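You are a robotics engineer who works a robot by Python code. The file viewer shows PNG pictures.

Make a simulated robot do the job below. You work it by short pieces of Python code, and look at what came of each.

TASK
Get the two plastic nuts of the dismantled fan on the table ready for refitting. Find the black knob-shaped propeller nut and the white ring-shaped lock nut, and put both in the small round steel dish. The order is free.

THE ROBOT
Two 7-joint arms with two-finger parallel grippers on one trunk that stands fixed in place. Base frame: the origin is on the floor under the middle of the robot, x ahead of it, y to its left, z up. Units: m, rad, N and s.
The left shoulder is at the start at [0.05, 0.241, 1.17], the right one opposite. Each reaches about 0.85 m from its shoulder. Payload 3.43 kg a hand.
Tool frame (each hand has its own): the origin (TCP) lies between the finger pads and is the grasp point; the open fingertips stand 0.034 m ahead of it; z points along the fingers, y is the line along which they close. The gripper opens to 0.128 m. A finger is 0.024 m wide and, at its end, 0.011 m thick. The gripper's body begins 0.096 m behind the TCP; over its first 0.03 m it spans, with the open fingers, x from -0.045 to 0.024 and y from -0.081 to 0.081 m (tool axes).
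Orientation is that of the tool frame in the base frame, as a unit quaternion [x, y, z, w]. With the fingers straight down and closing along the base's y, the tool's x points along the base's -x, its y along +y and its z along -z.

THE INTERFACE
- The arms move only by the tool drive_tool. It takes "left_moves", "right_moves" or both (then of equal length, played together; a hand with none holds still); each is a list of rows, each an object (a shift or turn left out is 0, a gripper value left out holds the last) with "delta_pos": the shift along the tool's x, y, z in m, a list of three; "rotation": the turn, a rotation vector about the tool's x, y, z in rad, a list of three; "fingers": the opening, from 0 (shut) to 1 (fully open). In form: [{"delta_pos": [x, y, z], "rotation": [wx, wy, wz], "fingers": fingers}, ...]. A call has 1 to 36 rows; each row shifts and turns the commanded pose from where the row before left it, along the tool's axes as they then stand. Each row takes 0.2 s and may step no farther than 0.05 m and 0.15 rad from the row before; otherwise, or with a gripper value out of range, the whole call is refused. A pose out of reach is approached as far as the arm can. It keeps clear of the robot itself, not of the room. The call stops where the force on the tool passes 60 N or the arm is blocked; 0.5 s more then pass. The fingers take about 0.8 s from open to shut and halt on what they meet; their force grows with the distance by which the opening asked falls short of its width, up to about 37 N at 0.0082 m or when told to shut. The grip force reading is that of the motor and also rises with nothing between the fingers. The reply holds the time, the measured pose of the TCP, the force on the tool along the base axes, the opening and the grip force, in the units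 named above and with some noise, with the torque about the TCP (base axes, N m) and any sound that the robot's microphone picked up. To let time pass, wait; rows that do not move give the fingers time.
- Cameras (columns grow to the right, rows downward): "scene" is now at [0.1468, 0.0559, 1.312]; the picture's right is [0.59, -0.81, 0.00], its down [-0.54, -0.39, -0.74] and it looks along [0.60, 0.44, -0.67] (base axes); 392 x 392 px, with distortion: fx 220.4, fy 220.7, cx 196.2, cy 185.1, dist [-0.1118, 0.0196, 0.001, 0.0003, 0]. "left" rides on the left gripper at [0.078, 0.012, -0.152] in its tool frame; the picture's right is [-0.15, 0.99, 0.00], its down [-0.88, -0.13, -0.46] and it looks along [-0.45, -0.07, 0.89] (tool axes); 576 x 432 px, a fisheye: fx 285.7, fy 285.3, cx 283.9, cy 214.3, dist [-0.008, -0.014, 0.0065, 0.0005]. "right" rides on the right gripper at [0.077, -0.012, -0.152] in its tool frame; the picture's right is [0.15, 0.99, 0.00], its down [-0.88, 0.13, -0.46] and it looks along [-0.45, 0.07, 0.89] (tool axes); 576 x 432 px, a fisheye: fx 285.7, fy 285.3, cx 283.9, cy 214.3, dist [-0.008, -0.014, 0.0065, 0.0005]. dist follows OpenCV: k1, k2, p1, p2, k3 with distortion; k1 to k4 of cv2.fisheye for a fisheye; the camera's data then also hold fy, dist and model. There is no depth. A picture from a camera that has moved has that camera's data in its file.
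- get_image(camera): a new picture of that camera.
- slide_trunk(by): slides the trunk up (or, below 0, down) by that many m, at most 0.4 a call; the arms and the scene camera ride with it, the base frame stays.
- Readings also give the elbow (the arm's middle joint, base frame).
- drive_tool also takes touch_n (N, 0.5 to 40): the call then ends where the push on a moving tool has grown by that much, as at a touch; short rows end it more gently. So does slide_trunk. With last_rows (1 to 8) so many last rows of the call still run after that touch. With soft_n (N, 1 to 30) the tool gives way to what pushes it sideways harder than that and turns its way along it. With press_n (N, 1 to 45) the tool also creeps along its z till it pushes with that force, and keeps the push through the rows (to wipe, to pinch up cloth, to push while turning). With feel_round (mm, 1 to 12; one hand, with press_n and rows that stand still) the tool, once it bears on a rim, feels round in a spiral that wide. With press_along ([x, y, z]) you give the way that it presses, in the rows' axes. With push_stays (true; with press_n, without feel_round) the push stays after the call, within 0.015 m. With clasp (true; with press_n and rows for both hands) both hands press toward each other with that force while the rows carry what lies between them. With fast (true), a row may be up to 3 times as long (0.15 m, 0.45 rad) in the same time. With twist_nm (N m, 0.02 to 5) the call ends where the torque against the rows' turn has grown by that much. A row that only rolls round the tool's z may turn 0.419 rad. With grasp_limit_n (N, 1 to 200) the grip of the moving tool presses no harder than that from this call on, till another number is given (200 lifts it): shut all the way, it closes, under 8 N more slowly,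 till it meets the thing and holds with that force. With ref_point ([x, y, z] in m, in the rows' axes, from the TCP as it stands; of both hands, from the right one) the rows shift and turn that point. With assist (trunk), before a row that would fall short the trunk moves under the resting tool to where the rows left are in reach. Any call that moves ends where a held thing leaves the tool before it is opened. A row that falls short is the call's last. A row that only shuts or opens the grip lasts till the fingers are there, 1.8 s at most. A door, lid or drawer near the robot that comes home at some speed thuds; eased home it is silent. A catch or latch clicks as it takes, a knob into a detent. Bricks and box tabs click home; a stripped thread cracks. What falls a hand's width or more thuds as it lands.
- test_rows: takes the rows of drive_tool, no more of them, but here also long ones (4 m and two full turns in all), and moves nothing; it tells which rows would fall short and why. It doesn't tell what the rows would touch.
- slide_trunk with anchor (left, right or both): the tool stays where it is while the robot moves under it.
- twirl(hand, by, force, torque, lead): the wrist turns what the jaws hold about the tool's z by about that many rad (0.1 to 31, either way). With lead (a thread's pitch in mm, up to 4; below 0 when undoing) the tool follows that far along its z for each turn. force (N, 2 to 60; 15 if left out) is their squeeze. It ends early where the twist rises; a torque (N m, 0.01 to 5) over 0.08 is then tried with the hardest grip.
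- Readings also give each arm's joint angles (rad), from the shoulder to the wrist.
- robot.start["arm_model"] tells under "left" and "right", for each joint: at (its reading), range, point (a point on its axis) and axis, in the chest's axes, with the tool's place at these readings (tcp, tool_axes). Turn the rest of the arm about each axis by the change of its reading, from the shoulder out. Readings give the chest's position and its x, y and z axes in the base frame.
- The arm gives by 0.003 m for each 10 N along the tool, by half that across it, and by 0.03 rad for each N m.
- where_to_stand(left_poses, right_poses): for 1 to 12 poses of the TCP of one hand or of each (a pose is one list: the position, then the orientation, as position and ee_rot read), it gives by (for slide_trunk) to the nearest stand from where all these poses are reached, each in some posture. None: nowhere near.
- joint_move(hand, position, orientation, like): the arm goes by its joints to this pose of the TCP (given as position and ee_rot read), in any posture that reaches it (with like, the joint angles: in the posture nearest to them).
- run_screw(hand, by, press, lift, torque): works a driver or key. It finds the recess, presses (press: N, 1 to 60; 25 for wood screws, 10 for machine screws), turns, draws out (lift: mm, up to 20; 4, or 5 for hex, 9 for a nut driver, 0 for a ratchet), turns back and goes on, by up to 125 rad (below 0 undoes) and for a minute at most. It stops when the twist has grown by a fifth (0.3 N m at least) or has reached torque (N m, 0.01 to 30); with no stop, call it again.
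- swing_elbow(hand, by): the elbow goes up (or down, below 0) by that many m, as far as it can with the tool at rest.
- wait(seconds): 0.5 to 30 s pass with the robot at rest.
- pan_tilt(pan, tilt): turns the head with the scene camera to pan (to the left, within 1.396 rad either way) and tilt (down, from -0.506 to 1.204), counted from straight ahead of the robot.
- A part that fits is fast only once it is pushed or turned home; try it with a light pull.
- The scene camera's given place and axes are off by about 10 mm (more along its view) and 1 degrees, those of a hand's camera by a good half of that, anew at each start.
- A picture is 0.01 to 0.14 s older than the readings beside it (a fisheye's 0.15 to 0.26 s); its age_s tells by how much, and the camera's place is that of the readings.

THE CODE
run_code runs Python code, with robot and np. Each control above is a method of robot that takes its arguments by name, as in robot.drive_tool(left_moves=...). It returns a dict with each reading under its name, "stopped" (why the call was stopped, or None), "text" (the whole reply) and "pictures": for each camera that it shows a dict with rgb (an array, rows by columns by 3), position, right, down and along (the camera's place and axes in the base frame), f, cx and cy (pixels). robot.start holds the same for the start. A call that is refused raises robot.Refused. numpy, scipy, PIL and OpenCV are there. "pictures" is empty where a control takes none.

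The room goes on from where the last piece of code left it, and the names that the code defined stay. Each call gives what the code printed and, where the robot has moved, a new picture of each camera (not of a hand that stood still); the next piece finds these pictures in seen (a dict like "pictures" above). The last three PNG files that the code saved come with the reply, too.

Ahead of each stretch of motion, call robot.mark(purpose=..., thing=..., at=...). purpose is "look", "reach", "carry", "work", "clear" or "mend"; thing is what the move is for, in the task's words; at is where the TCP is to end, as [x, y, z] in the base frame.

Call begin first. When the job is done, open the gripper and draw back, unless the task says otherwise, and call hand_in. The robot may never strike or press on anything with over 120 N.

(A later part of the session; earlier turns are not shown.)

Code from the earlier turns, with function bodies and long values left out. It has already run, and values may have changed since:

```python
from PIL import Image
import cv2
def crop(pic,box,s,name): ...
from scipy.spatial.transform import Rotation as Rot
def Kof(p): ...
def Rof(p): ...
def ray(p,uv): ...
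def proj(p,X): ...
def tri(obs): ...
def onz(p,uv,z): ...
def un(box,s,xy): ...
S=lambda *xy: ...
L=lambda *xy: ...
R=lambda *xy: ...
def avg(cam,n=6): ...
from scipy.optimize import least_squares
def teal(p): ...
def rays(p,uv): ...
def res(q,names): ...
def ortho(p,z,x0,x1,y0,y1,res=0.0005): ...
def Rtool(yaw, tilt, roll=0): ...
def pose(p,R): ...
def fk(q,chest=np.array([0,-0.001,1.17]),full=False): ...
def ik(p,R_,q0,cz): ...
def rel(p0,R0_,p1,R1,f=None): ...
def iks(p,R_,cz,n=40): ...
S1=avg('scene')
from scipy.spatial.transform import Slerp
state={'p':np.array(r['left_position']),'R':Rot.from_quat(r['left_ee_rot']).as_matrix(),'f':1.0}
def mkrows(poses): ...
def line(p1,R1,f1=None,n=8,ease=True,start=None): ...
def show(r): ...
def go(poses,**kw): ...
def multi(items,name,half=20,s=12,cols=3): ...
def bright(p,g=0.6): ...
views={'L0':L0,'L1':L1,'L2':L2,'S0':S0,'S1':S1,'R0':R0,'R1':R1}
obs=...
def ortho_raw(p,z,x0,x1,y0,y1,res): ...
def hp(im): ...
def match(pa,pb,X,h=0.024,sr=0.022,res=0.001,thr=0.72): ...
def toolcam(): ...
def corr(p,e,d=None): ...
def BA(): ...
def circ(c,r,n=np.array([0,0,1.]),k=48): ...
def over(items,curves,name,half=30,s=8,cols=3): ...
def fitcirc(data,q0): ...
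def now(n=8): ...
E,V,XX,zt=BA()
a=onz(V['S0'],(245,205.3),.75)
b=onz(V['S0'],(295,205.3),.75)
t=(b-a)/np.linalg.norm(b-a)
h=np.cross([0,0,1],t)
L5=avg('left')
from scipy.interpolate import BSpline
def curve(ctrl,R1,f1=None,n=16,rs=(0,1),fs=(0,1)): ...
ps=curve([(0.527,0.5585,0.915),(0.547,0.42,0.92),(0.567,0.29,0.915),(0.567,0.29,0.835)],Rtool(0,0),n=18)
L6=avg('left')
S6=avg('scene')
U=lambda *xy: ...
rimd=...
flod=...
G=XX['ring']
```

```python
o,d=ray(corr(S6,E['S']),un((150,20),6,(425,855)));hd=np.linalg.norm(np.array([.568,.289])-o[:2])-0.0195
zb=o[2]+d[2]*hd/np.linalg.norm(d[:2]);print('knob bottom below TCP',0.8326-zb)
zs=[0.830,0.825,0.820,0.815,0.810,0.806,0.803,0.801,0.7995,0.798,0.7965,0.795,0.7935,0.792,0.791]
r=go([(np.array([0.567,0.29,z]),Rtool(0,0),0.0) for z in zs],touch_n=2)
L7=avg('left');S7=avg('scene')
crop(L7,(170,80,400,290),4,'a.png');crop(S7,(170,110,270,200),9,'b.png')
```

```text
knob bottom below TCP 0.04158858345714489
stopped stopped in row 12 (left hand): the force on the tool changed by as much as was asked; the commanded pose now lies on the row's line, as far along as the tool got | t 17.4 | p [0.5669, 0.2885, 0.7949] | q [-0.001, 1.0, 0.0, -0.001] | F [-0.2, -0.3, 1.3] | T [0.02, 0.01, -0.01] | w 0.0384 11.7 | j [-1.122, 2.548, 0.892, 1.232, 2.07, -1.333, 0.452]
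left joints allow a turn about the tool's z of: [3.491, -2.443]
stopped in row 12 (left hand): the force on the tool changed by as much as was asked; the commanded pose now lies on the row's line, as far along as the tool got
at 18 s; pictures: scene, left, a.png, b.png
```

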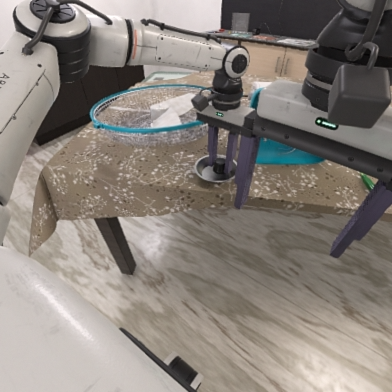

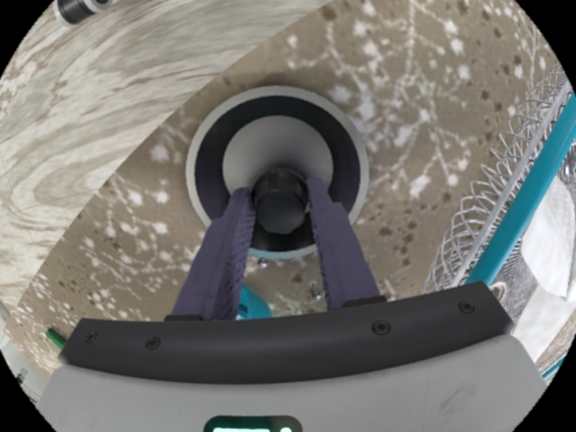

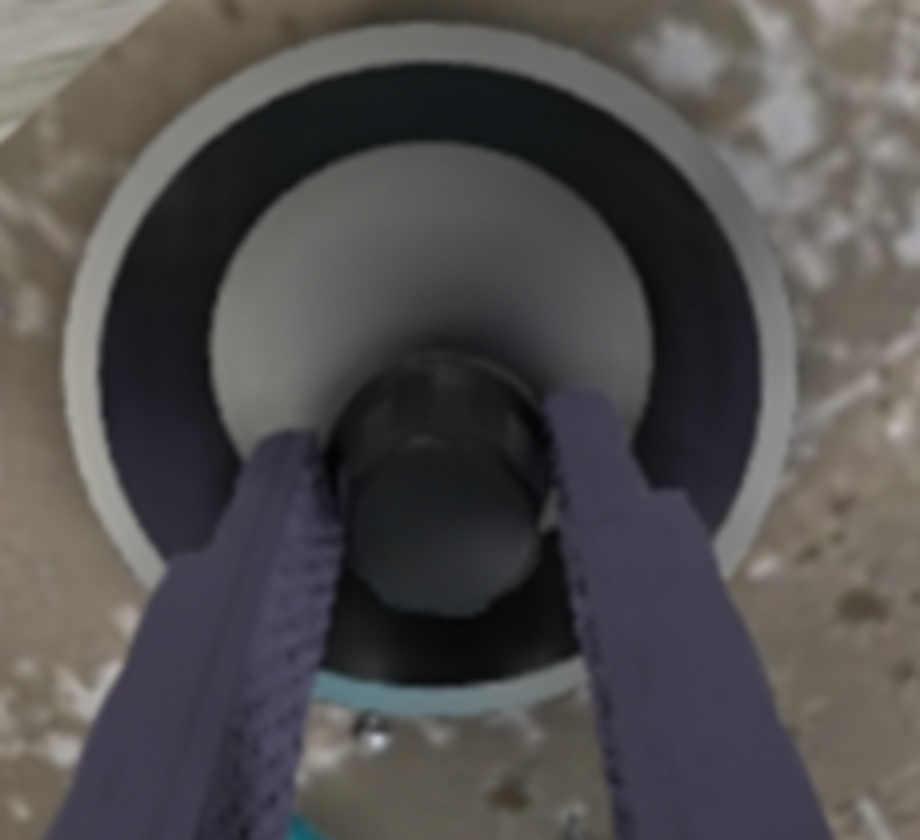

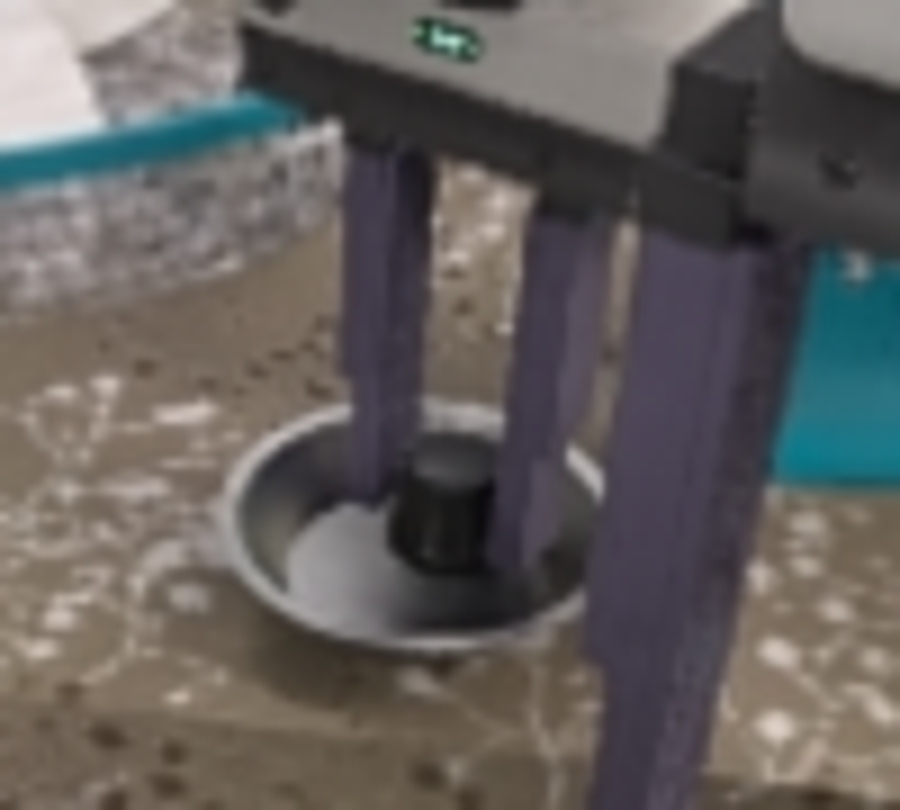

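```python
obs['steel']['L6']=(546.3,151);obs['hub']['L6']=(568.4,256)
ringobs=obs.pop('ring')
for k in list(obs):
    if k[0]=='c':
        u=proj(L6,XX[k])[0]
        if 25<u[0]<550 and 25<u[1]<400:
            m=match(V['L0'],V['L6'],onz(V['L0'],obs[k]['L0'],0.75),sr=0.01)
            if m:obs[k]['L6']=m;print(k)
E,V,XX,zt=BA()
inner={'L0':[(297.3,270),(312.2,269),(304.5,263.4),(304.5,275.8)],'L2':[(232.4,299),(257.4,302),(243.5,291.5),(246,310.3)],'L6':[(475,261),(482,268),(458.3,280),(463,267.5),(478,278)],'S0':[(187.6,167),(196.3,166),(192,163.8),(192,169)]}
outer={'L0':[(293,271),(316.3,270),(305,260.3),(304,279.5)],'L2':[(225.5,301),(264,303),(246,315.8)],'L6':[(479,255.3),(488.5,265),(453,281),(461,265.3),(483.5,279)],'S0':[(185.5,167),(198.6,165.5),(191,170.3)]}
print(fitcirc(inner,[.686,.475,.784,.016]),fitcirc(outer,[.686,.475,.784,.025]))
qi=fitcirc(inner,[.686,.475,.784,.016])[0];qo=fitcirc(outer,[.686,.475,.784,.016])[0];G=(qi[:3]+qo[:3])/2
over([(v,V[v],G-[0,0,.008]) for v in ['L0','L2','L6','S0']],[circ(G,qi[3]),circ(G,qo[3]),circ(G-[0,0,0.018],qo[3]+0.002)],'a.png',half=32,s=9,cols=2)
multi([(v,V[v],[0.62,0.52,0.805]) for v in ['L0','L2','L6']]+[('S0',V['S0'],[0.62,0.52,0.805])],'b.png',half=75,s=5,cols=2)
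Image.fromarray(np.vstack([np.hstack([ortho(V[v],z,0.52,0.76,0.40,0.64,0.0006) for v in ['L0','L2','L6','S0']]) for z in (0.80,0.812,0.824)])).save('c.png')
```

```text
c0
c10
rms 0.3841165512756807 table 0.7495693558353556 gap 0.0006467397727592744 {'L': array([ 0.0016, -0.002 ,  0.0043,  0.0078,  0.0041, -0.0022]), 'S': array([-0.0015,  0.0014,  0.0035, -0.0102, -0.0049, -0.0049]), 'R': array([-0.0064, -0.0003, -0.0042, -0.0036,  0.004 , -0.0023])}
steel [0.5592 0.5747 0.771 ]
ktop [0.5275 0.5584 0.7873]
hub [0.667  0.6056 0.8239]
screw [0.4152 0.5982 0.8269]
(array([0.6863, 0.4753, 0.7837, 0.0166]), np.float64(0.0016018650723399717)) (array([0.6862, 0.4751, 0.7854, 0.0253]), np.float64(0.001761162440156068))
at 18 s; pictures: a.png, b.png, c.png
```

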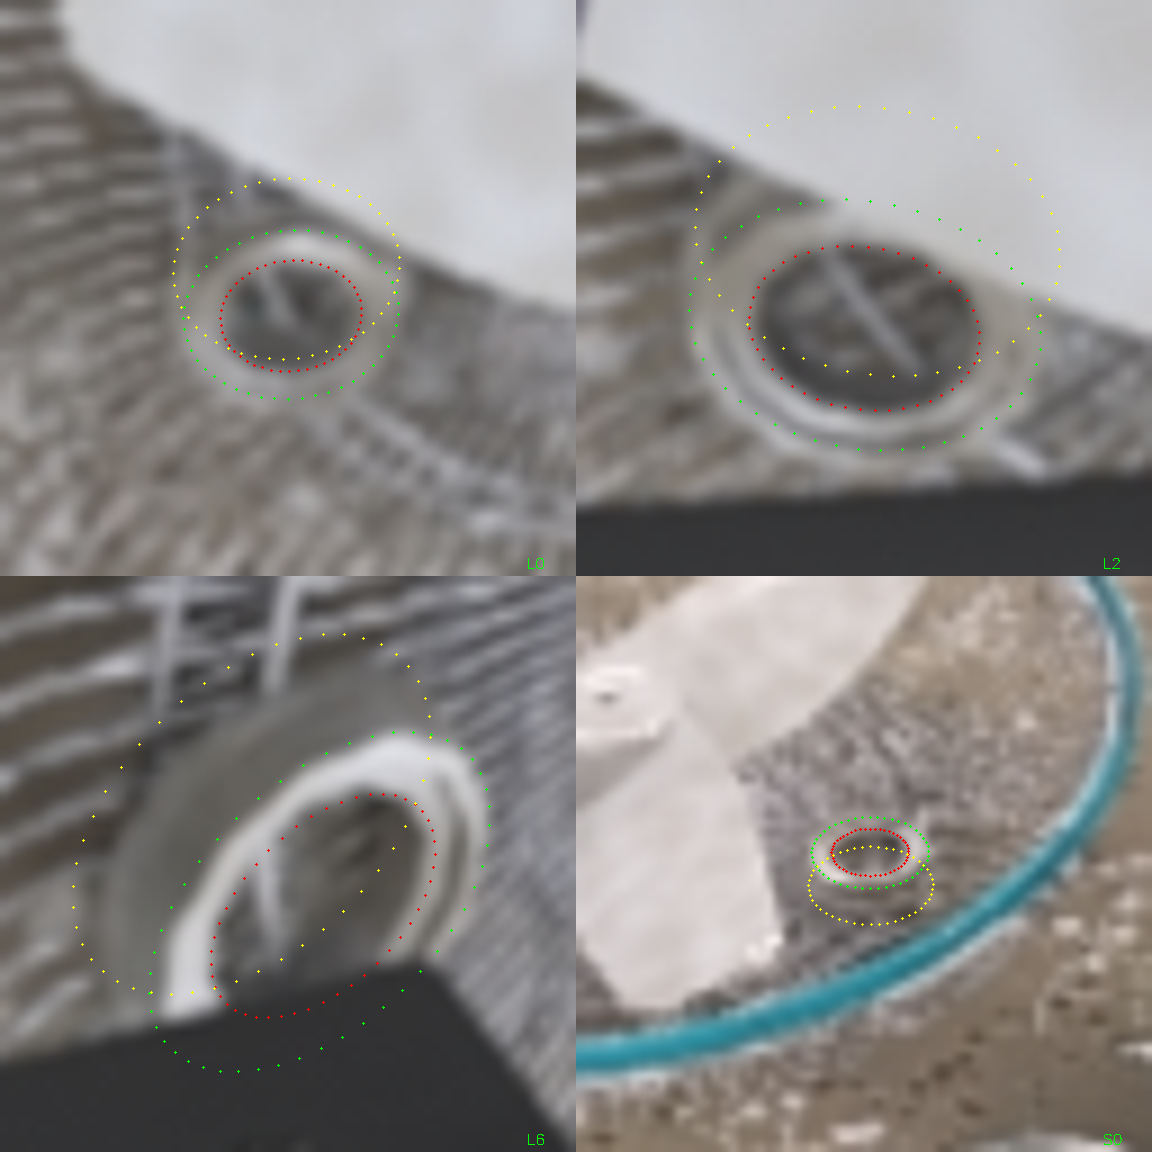

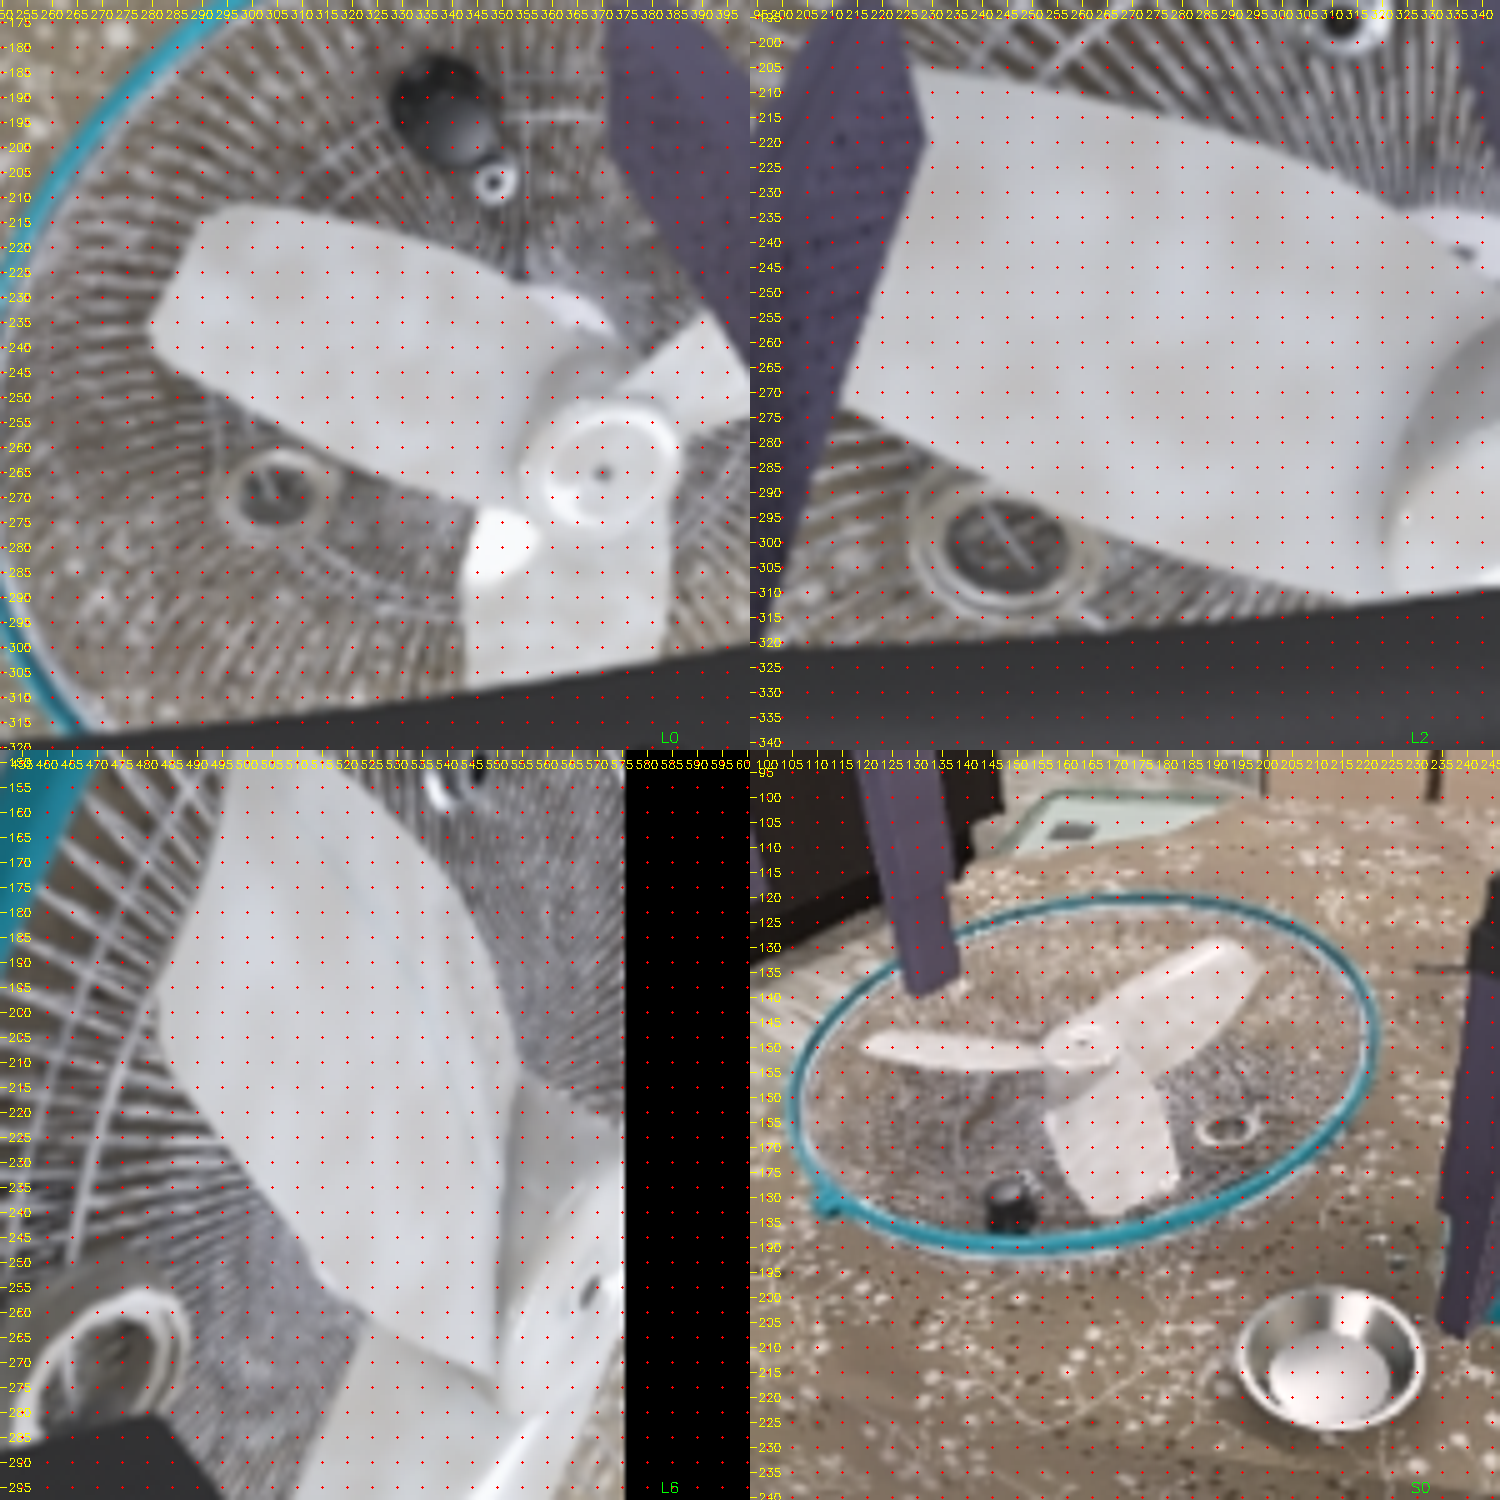

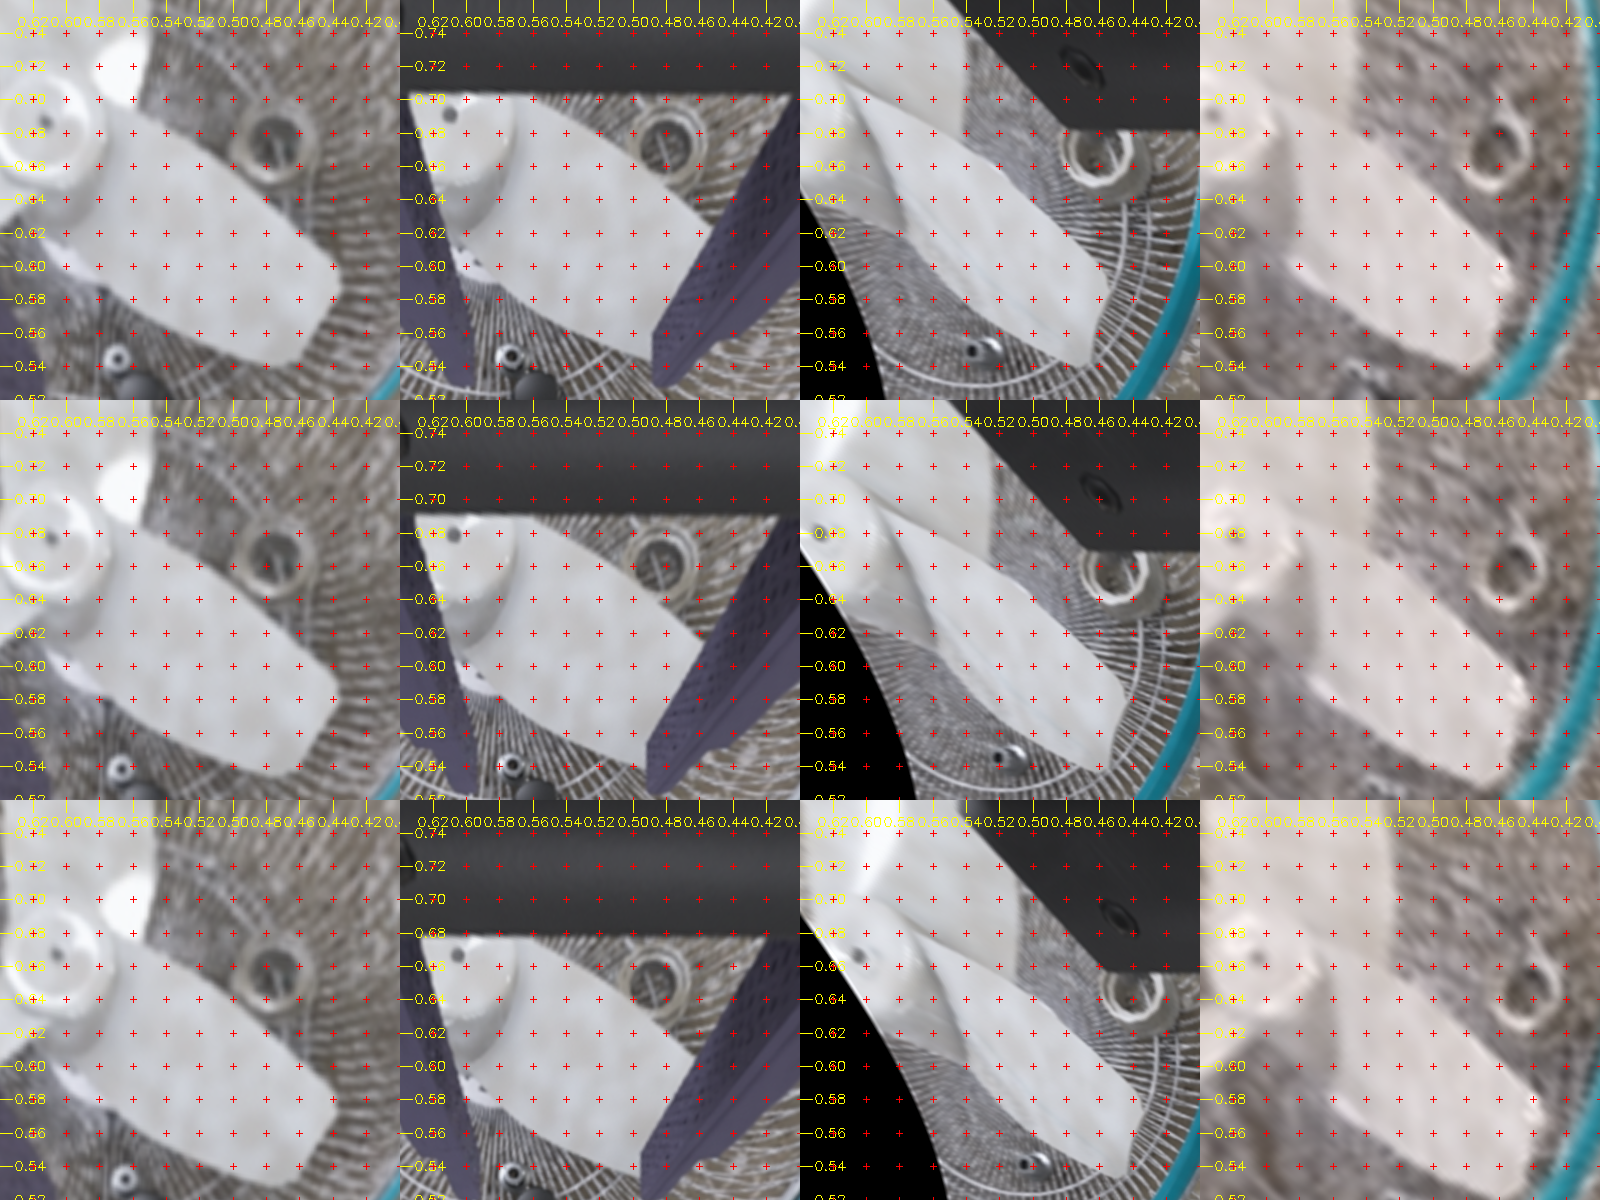

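```python
def fit3(data,q0):
    def f(q):
        n=np.array([q[4],q[5],1.]);n/=np.linalg.norm(n);o_=[]
        for v,pts in data.items():
            d=rays(V[v],pts);o=V[v]['position'];X=o+d*(((q[:3]-o)@n)/(d@n))[:,None];o_.append(np.linalg.norm(X-q[:3],axis=1)-q[3])
        return np.concatenate(o_)
    s=least_squares(f,q0,loss='soft_l1',f_scale=.003);return s.x,np.sqrt(np.mean(s.fun**2))
print(fit3(inner,[.686,.475,.784,.016,0,0]),fit3(outer,[.686,.475,.784,.025,0,0]))
dat={}
for nm in ['L0','L1','L2','L6','S0','R0']:
    p=V[nm];v,u=np.nonzero(teal(p)); d=rays(p,np.c_[u,v]); X=p['position']+d*((0.835-p['position'][2])/d[:,2])[:,None]
    k=abs(np.hypot(X[:,0]-0.65,X[:,1]-0.59)-0.225)<0.035;uv=np.c_[u,v][k];dat[nm]=uv[::max(1,len(uv)//400)]
rimq=fit3(dat,[.65,.59,.835,.22,0,0]);print('rim',rimq)
tc=corr(toolcam(),E['L'])
U=lambda *xy:un((190,110),5,xy)
for xy in [(583,348),(655,345),(708,465),(758,472),(830,630),(940,895),(290,388),(235,400),(158,540),(115,550),(20,780)]:
    o,d=ray(tc,U(*xy));print(xy,[ (o+d*(x-o[0])/d[0]).round(4) for x in (0.012,0.009)])
```

```text
(array([ 0.6863,  0.4754,  0.7837,  0.0163, -0.0584,  0.018 ]), np.float64(0.0006518098555783312)) (array([ 0.6861,  0.4753,  0.7855,  0.0249, -0.0641,  0.0456]), np.float64(0.0005584978263797203))
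rim (array([ 0.6488,  0.5884,  0.8448,  0.2244, -0.0685,  0.0387]), np.float64(0.004246260208279947))
(583, 348) [array([0.012 , 0.0197, 0.0311]), array([0.009 , 0.02  , 0.0393])]
(655, 345) [array([0.012 , 0.0291, 0.0287]), array([0.009 , 0.0298, 0.0368])]
(708, 465) [array([ 0.012 ,  0.0301, -0.0099]), array([ 0.009 ,  0.0309, -0.0036])]
(758, 472) [array([ 0.012 ,  0.035 , -0.0132]), array([ 0.009,  0.036, -0.007])]
(830, 630) [array([ 0.012 ,  0.0353, -0.0455]), array([ 0.009 ,  0.0363, -0.0408])]
(940, 895) [array([ 0.012 ,  0.0355, -0.0797]), array([ 0.009 ,  0.0365, -0.0766])]
(290, 388) [array([ 0.012 , -0.0199,  0.0312]), array([ 0.009 , -0.0214,  0.0394])]
(235, 400) [array([ 0.012 , -0.0273,  0.0297]), array([ 0.009 , -0.0292,  0.0378])]
(158, 540) [array([ 0.012 , -0.03  , -0.0106]), array([ 0.009 , -0.032 , -0.0043])]
(115, 550) [array([ 0.012 , -0.0348, -0.0116]), array([ 0.009 , -0.037 , -0.0054])]
(20, 780) [array([ 0.012 , -0.0341, -0.0538]), array([ 0.009 , -0.0363, -0.0495])]
at 18 s; pictures: none, as the robot has not moved
```

```python
G=np.array([0.6862,0.4753,0.7843]);nG=np.array([-0.063,0.035,1]);nG/=np.linalg.norm(nG)
be=np.array([(0.58,0.437,.822),(0.60,0.462,.822),(0.615,0.48,.822),(0.632,0.50,.822),(0.648,0.52,.822),(0.66,0.54,.822),(0.672,0.56,.822)])
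be=np.vstack([np.linspace(a,b,10) for a,b in zip(be[:-1],be[1:])])
def boxd(P_,lo,hi): return np.linalg.norm(np.maximum(np.maximum(lo-P_,P_-hi),0),axis=1).min()
def clear(p,R_,w,pts):
    P_=(pts-p)@R_;P_[:,1]=abs(P_[:,1])
    return min(boxd(P_,np.array([-.012,w/2,-.007]),np.array([.012,w/2+.011,.034])),boxd(P_,np.array([-.012,w/2,-.096]),np.array([.012,w/2+.017,-.005])))
def grasp(yaw,tilt,roll,depth=0.012,back=0.006,w=0.064):
    R_=Rtool(yaw,tilt,roll);fw=np.cross(R_[:,1],nG);fw/=np.linalg.norm(fw)
    dh=abs(R_[:,1]@nG)
    c=G-back*fw-nG*(depth-dh*0.034)   # middle between the low corners of the tips
    return c-R_@np.array([0.012,0,0.034]),R_,dh
qn=np.array(r['left_joint angles'])
for yaw in (20,10,0,-10,-20):
    for roll in (-3,0,2):
        for tilt in np.arange(20,42,1.):
            p,R_,dh=grasp(yaw,tilt,roll);q,e=ik(p+[.003,.001,0],R_,qn,0.988)
            if e<2e-4:break
        print(yaw,roll,tilt,p,'clear %.4f'%clear(p,R_,0.064,be),'dh %.4f'%(dh*.05),q.round(2))
```

```text
20 -3 24.0 [0.678  0.4736 0.808 ] clear 0.0000 dh 0.0001 [-1.15  2.53  0.56  0.79  2.3  -0.92  0.29]
20 0 24.0 [0.6785 0.4719 0.8098] clear 0.0024 dh 0.0027 [-1.15  2.55  0.56  0.79  2.24 -0.94  0.33]
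20 2 25.0 [0.6783 0.4706 0.8109] clear 0.0039 dh 0.0045 [-1.15  2.53  0.62  0.84  2.11 -0.94  0.4 ]
10 -3 24.0 [0.6779 0.4752 0.8081] clear 0.0011 dh 0.0003 [-1.15  2.54  0.47  0.74  2.51 -0.92 -0.01]
10 0 24.0 [0.6781 0.4734 0.8095] clear 0.0034 dh 0.0023 [-1.15  2.53  0.54  0.77  2.36 -0.93  0.07]
10 2 24.0 [0.6783 0.4722 0.8106] clear 0.0053 dh 0.0040 [-1.15  2.53  0.57  0.79  2.27 -0.93  0.11]
0 -3 25.0 [0.6774 0.4768 0.8084] clear 0.0038 dh 0.0009 [-1.15  2.56  0.35  0.7   2.76 -0.92 -0.32]
0 0 24.0 [0.678  0.4749 0.8091] clear 0.0071 dh 0.0017 [-1.15  2.56  0.41  0.71  2.62 -0.93 -0.25]
0 2 24.0 [0.678  0.4737 0.8102] clear 0.0088 dh 0.0035 [-1.15  2.53  0.51  0.75  2.45 -0.93 -0.17]
-10 -3 29.0 [0.6754 0.4788 0.8084] clear 0.0052 dh 0.0014 [-1.15  2.48  0.42  0.73  2.79 -0.9  -0.56]
-10 0 26.0 [0.677  0.4767 0.8085] clear 0.0100 dh 0.0012 [-1.15  2.55  0.33  0.69  2.82 -0.92 -0.55]
-10 2 25.0 [0.6773 0.4754 0.8098] clear 0.0127 dh 0.0029 [-1.15  2.54  0.41  0.71  2.68 -0.93 -0.48]
-20 -3 39.0 [0.6705 0.4828 0.8072] clear 0.0004 dh 0.0020 [-1.15  2.32  0.54  0.83  2.85 -0.8  -0.87]
-20 0 32.0 [0.6739 0.4796 0.8075] clear 0.0094 dh 0.0006 [-1.15  2.45  0.43  0.74  2.86 -0.88 -0.81]
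-20 2 29.0 [0.6752 0.4779 0.809 ] clear 0.0142 dh 0.0023 [-1.15  2.49  0.4   0.72  2.83 -0.91 -0.77]
at 18 s; pictures: none, as the robot has not moved
```

```python
pg,Rg,dh=grasp(-6,26,0.5);print(pg,clear(pg,Rg,.064,be),dh*.05)
pre=pg-0.055*Rg[:,2]
rq=rimq[0];rimP=circ(rq[:3]+[0,0,.007],rq[3],[rq[4],rq[5],1],400)
state['R']=Rtool(0,0)
robot.mark(purpose='clear',thing='black knob-shaped propeller nut',at=[0.567,0.289,0.85])
r=go([(state['p'],state['R'],0.36)])
ps=curve([(0.565,0.288,0.935),(0.588,0.385,0.94),pg-0.135*Rg[:,2],pre],Rg,0.5,n=18,rs=(0.2,0.85),fs=(0.2,0.7))
print([round(clear(p,R_,f*.128,np.vstack([rimP,be])),3) for p,R_,f in ps])
print(robot.test_rows(left_moves=mkrows(ps+line(pg,Rg,n=5,start=ps[-1])))['text'])
if min(clear(p,R_,f*.128,rimP) for p,R_,f in ps)>0.02:
    robot.mark(purpose='reach',thing='white ring-shaped lock nut',at=[float(x) for x in pg])
    r=go(ps)
L8=avg('left');S8=avg('scene')
crop(L8,(190,100,390,280),5,'a.png');crop(S8,(140,60,270,200),7,'b.png')
```

```text
[0.6768 0.4757 0.809 ] 0.00845959589102809 0.001842642555269709
stopped None | t 18.5 | p [0.5668, 0.2885, 0.7951] | q [-0.001, 1.0, 0.0, -0.001] | F [-0.6, -0.2, -0.3] | T [0.0, -0.02, -0.01] | w 0.0454 0.1 | j [-1.122, 2.548, 0.892, 1.232, 2.07, -1.333, 0.452]
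left joints allow a turn about the tool's z of: [3.491, -2.443]
[np.float64(0.045), np.float64(0.045), np.float64(0.044), np.float64(0.044), np.float64(0.043), np.float64(0.041), np.float64(0.04), np.float64(0.047), np.float64(0.049), np.float64(0.047), np.float64(0.044), np.float64(0.053), np.float64(0.058), np.float64(0.04), np.float64(0.023), np.float64(0.013), np.float64(0.011), np.float64(0.011)]
every row is in reach
stopped None | t 22.4 | p [0.6521, 0.479, 0.8577] | q [0.054, 0.973, -0.006, 0.224] | F [-0.7, -0.3, -0.9] | T [0.01, -0.01, 0.0] | w 0.0631 0.0 | j [-1.117, 2.293, 0.942, 0.932, 2.021, -1.084, -0.14]
left joints allow a turn about the tool's z of: [2.793, -3.316]
at 22 s; pictures: scene, left, a.png, b.png
```

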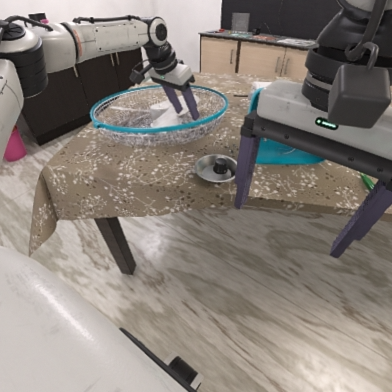

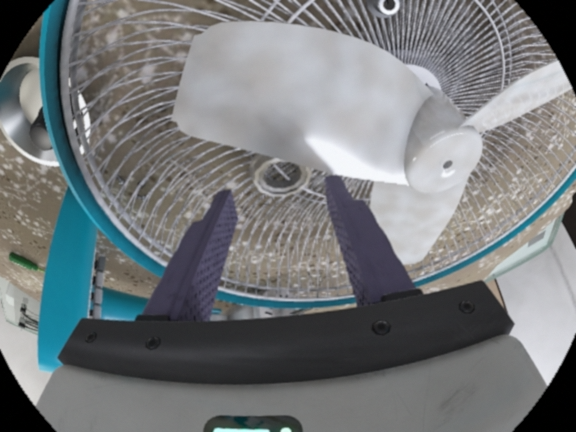

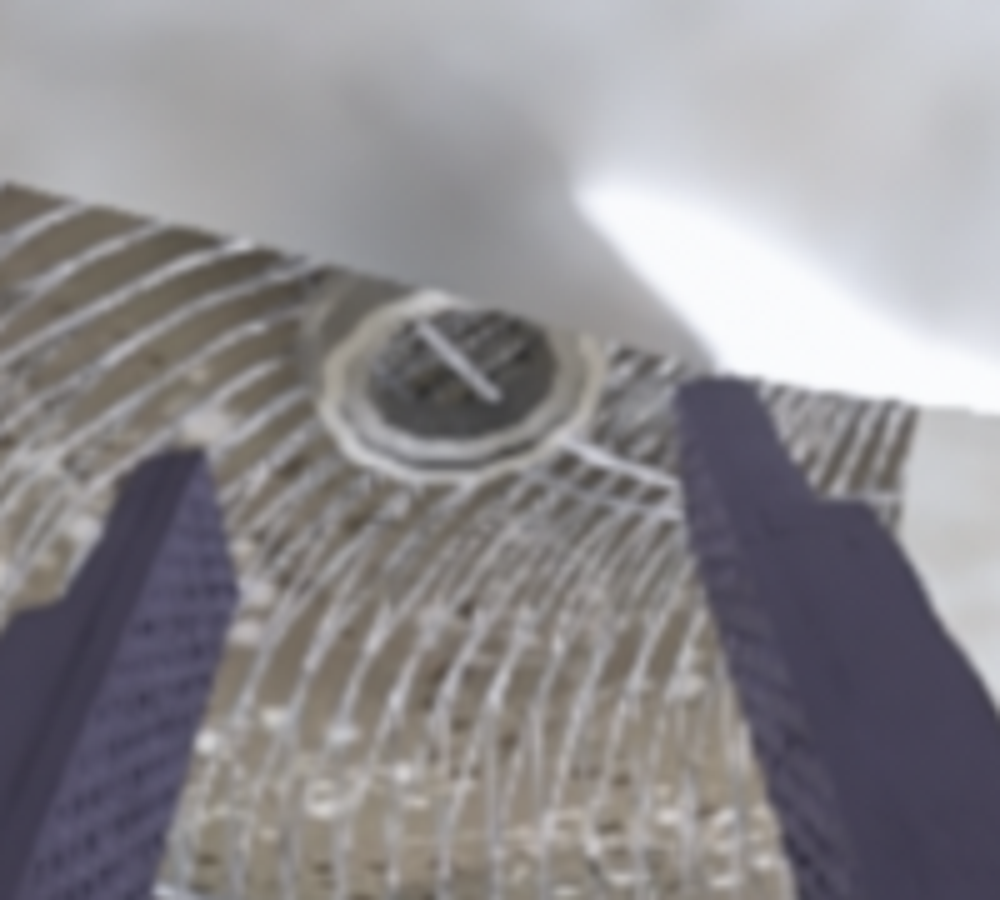

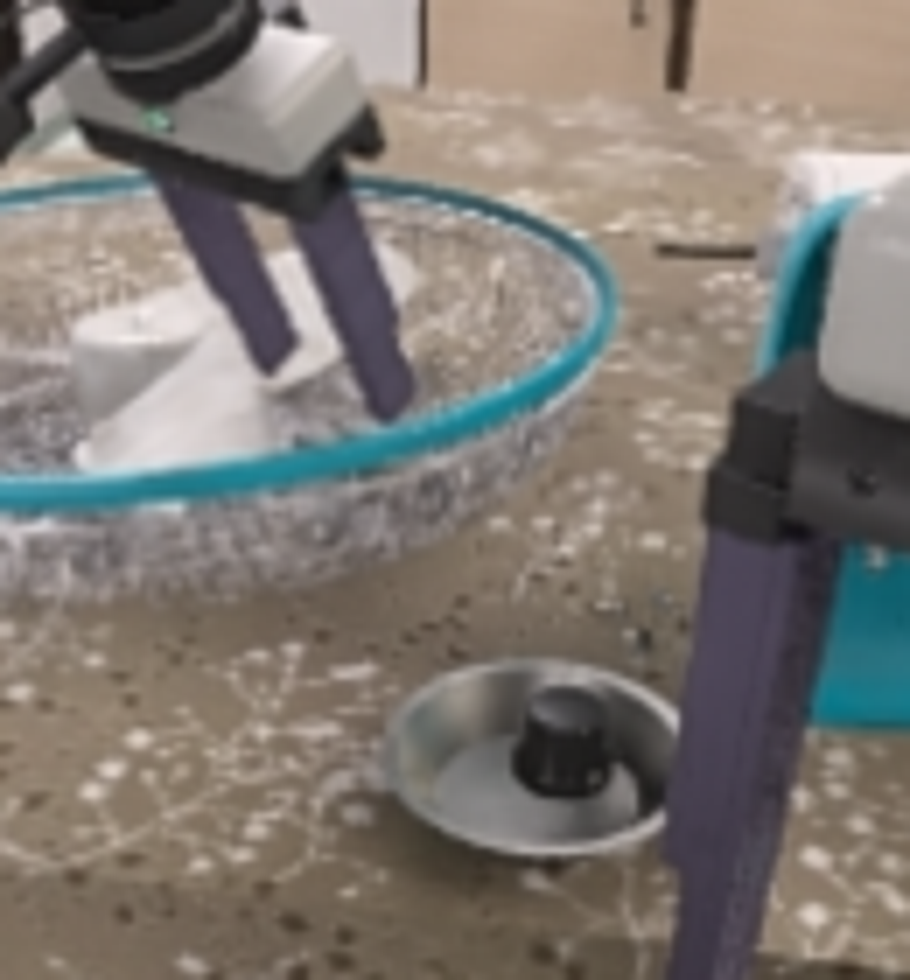

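```python
V['L8']=corr(L8,E['L'])
tips=np.array([pg+Rg@np.array([x,s*y,0.034]) for s in(-1,1) for x in np.linspace(-.012,.012,7) for y in(.032,.043)])
over([('L8',V['L8'],G)],[circ(G,.0164,nG),circ(G,.025,nG),circ(G-nG*.016,.028,nG),be,tips],'a.png',half=90,s=6,cols=1)
print(proj(V['L8'],[XX['hub'],XX['steel']]))
over([(v,V[v],G-[0,0,.008]) for v in ['L0','L2','L6','L8']],[circ(G,.0164,nG),circ(G,.025,nG),circ(G-nG*.013,.028,nG)],'b.png',half=40,s=7,cols=2)
print(state['p'],r['left_position'])
```

```text
[[450.1416 158.5191]
 [383.4412  -4.2039]]
[0.6528 0.4778 0.8584] [0.6521, 0.479, 0.8577]
at 22 s; pictures: a.png, b.png
```

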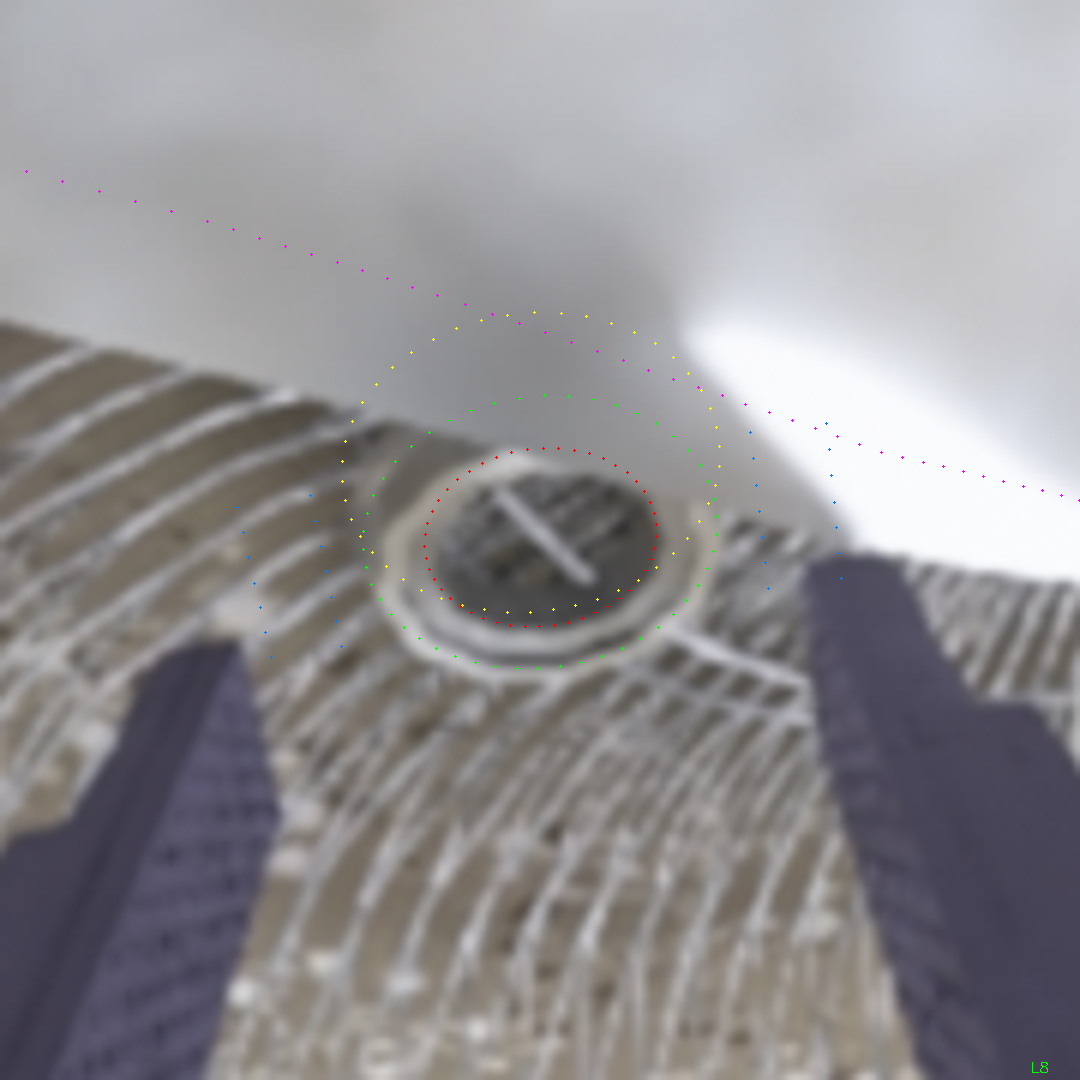

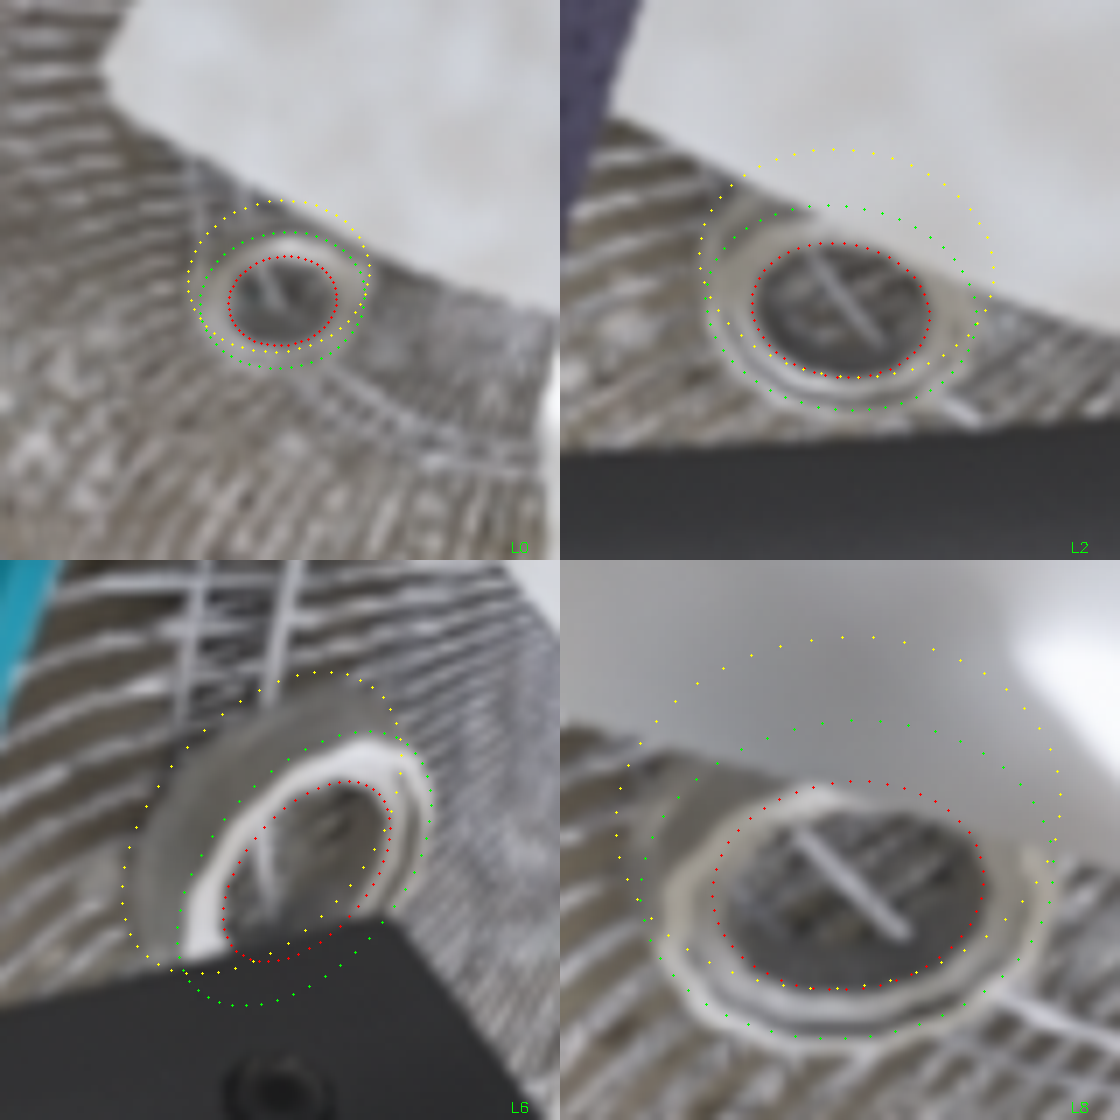

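```python
for nm,p in [('S6',S6),('S7',S7),('S8',S8)]:V[nm]=corr(p,E['S'])
V['L7']=corr(L7,E['L']);V['L5']=corr(L5,E['L'])
def rimdat(nm):
    p=V[nm];v,u=np.nonzero(teal(p)); d=rays(p,np.c_[u,v]); X=p['position']+d*((0.84-p['position'][2])/d[:,2])[:,None]
    k=(abs(np.hypot(X[:,0]-0.65,X[:,1]-0.59)-0.225)<0.05)&(X[:,1]>0.335);uv=np.c_[u,v][k];return uv[::max(1,len(uv)//400)]
def fitrim(nms):
    dat={n:rimdat(n) for n in nms}
    def f(q):
        n=np.array([q[3],q[4],1.]);n/=np.linalg.norm(n);o_=[[(q[2]-0.8448)*20]]
        for v,pts in dat.items():
            d=rays(V[v],pts);o=V[v]['position'];X=o+d*(((q[:3]-o)@n)/(d@n))[:,None];o_.append(np.linalg.norm(X-q[:3],axis=1)-0.2244)
        return np.concatenate(o_)
    return least_squares(f,[.65,.59,.84,0,0],loss='soft_l1',f_scale=.003).x
for n in ['S0','S1','L2','L4','L5','S6','S7','S8','L8']:print(n,fitrim([n]))
print(fitrim(['S8','L8']))
Image.fromarray(np.vstack([np.hstack([cv2.resize(p['rgb'][65:195,80:250],None,fx=4,fy=4,interpolation=cv2.INTER_CUBIC) for p in row]) for row in [(S1,S6),(S7,S8)]])).save('a.png')
crop(L8,(0,0,576,432),2,'b.png')
L8b=avg('left');print(np.abs(L8b['rgb'].astype(int)-L8['rgb']).mean(),robot.get_image(camera='left')['text'])
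```

```text
S0 [ 0.6481  0.5876  0.8448 -0.0673  0.0426]
S1 [ 0.6464  0.5872  0.8448 -0.0654  0.0385]
L2 [ 0.6491  0.5887  0.8448 -0.0643  0.0389]
L4 [ 0.651   0.5887  0.8448 -0.0539  0.0387]
L5 [ 0.6513  0.5887  0.8448 -0.0458  0.0427]
S6 [ 0.6471  0.5864  0.8448 -0.0641  0.0382]
S7 [0.6564 0.5876 0.8448 0.0356 0.0576]
S8 [0.6576 0.5887 0.8447 0.0327 0.0557]
L8 [0.6583 0.5919 0.8448 0.0377 0.0661]
[0.658  0.5891 0.8442 0.0334 0.0569]
5.511592828360768 taken
at 22 s; pictures: a.png, b.png
```

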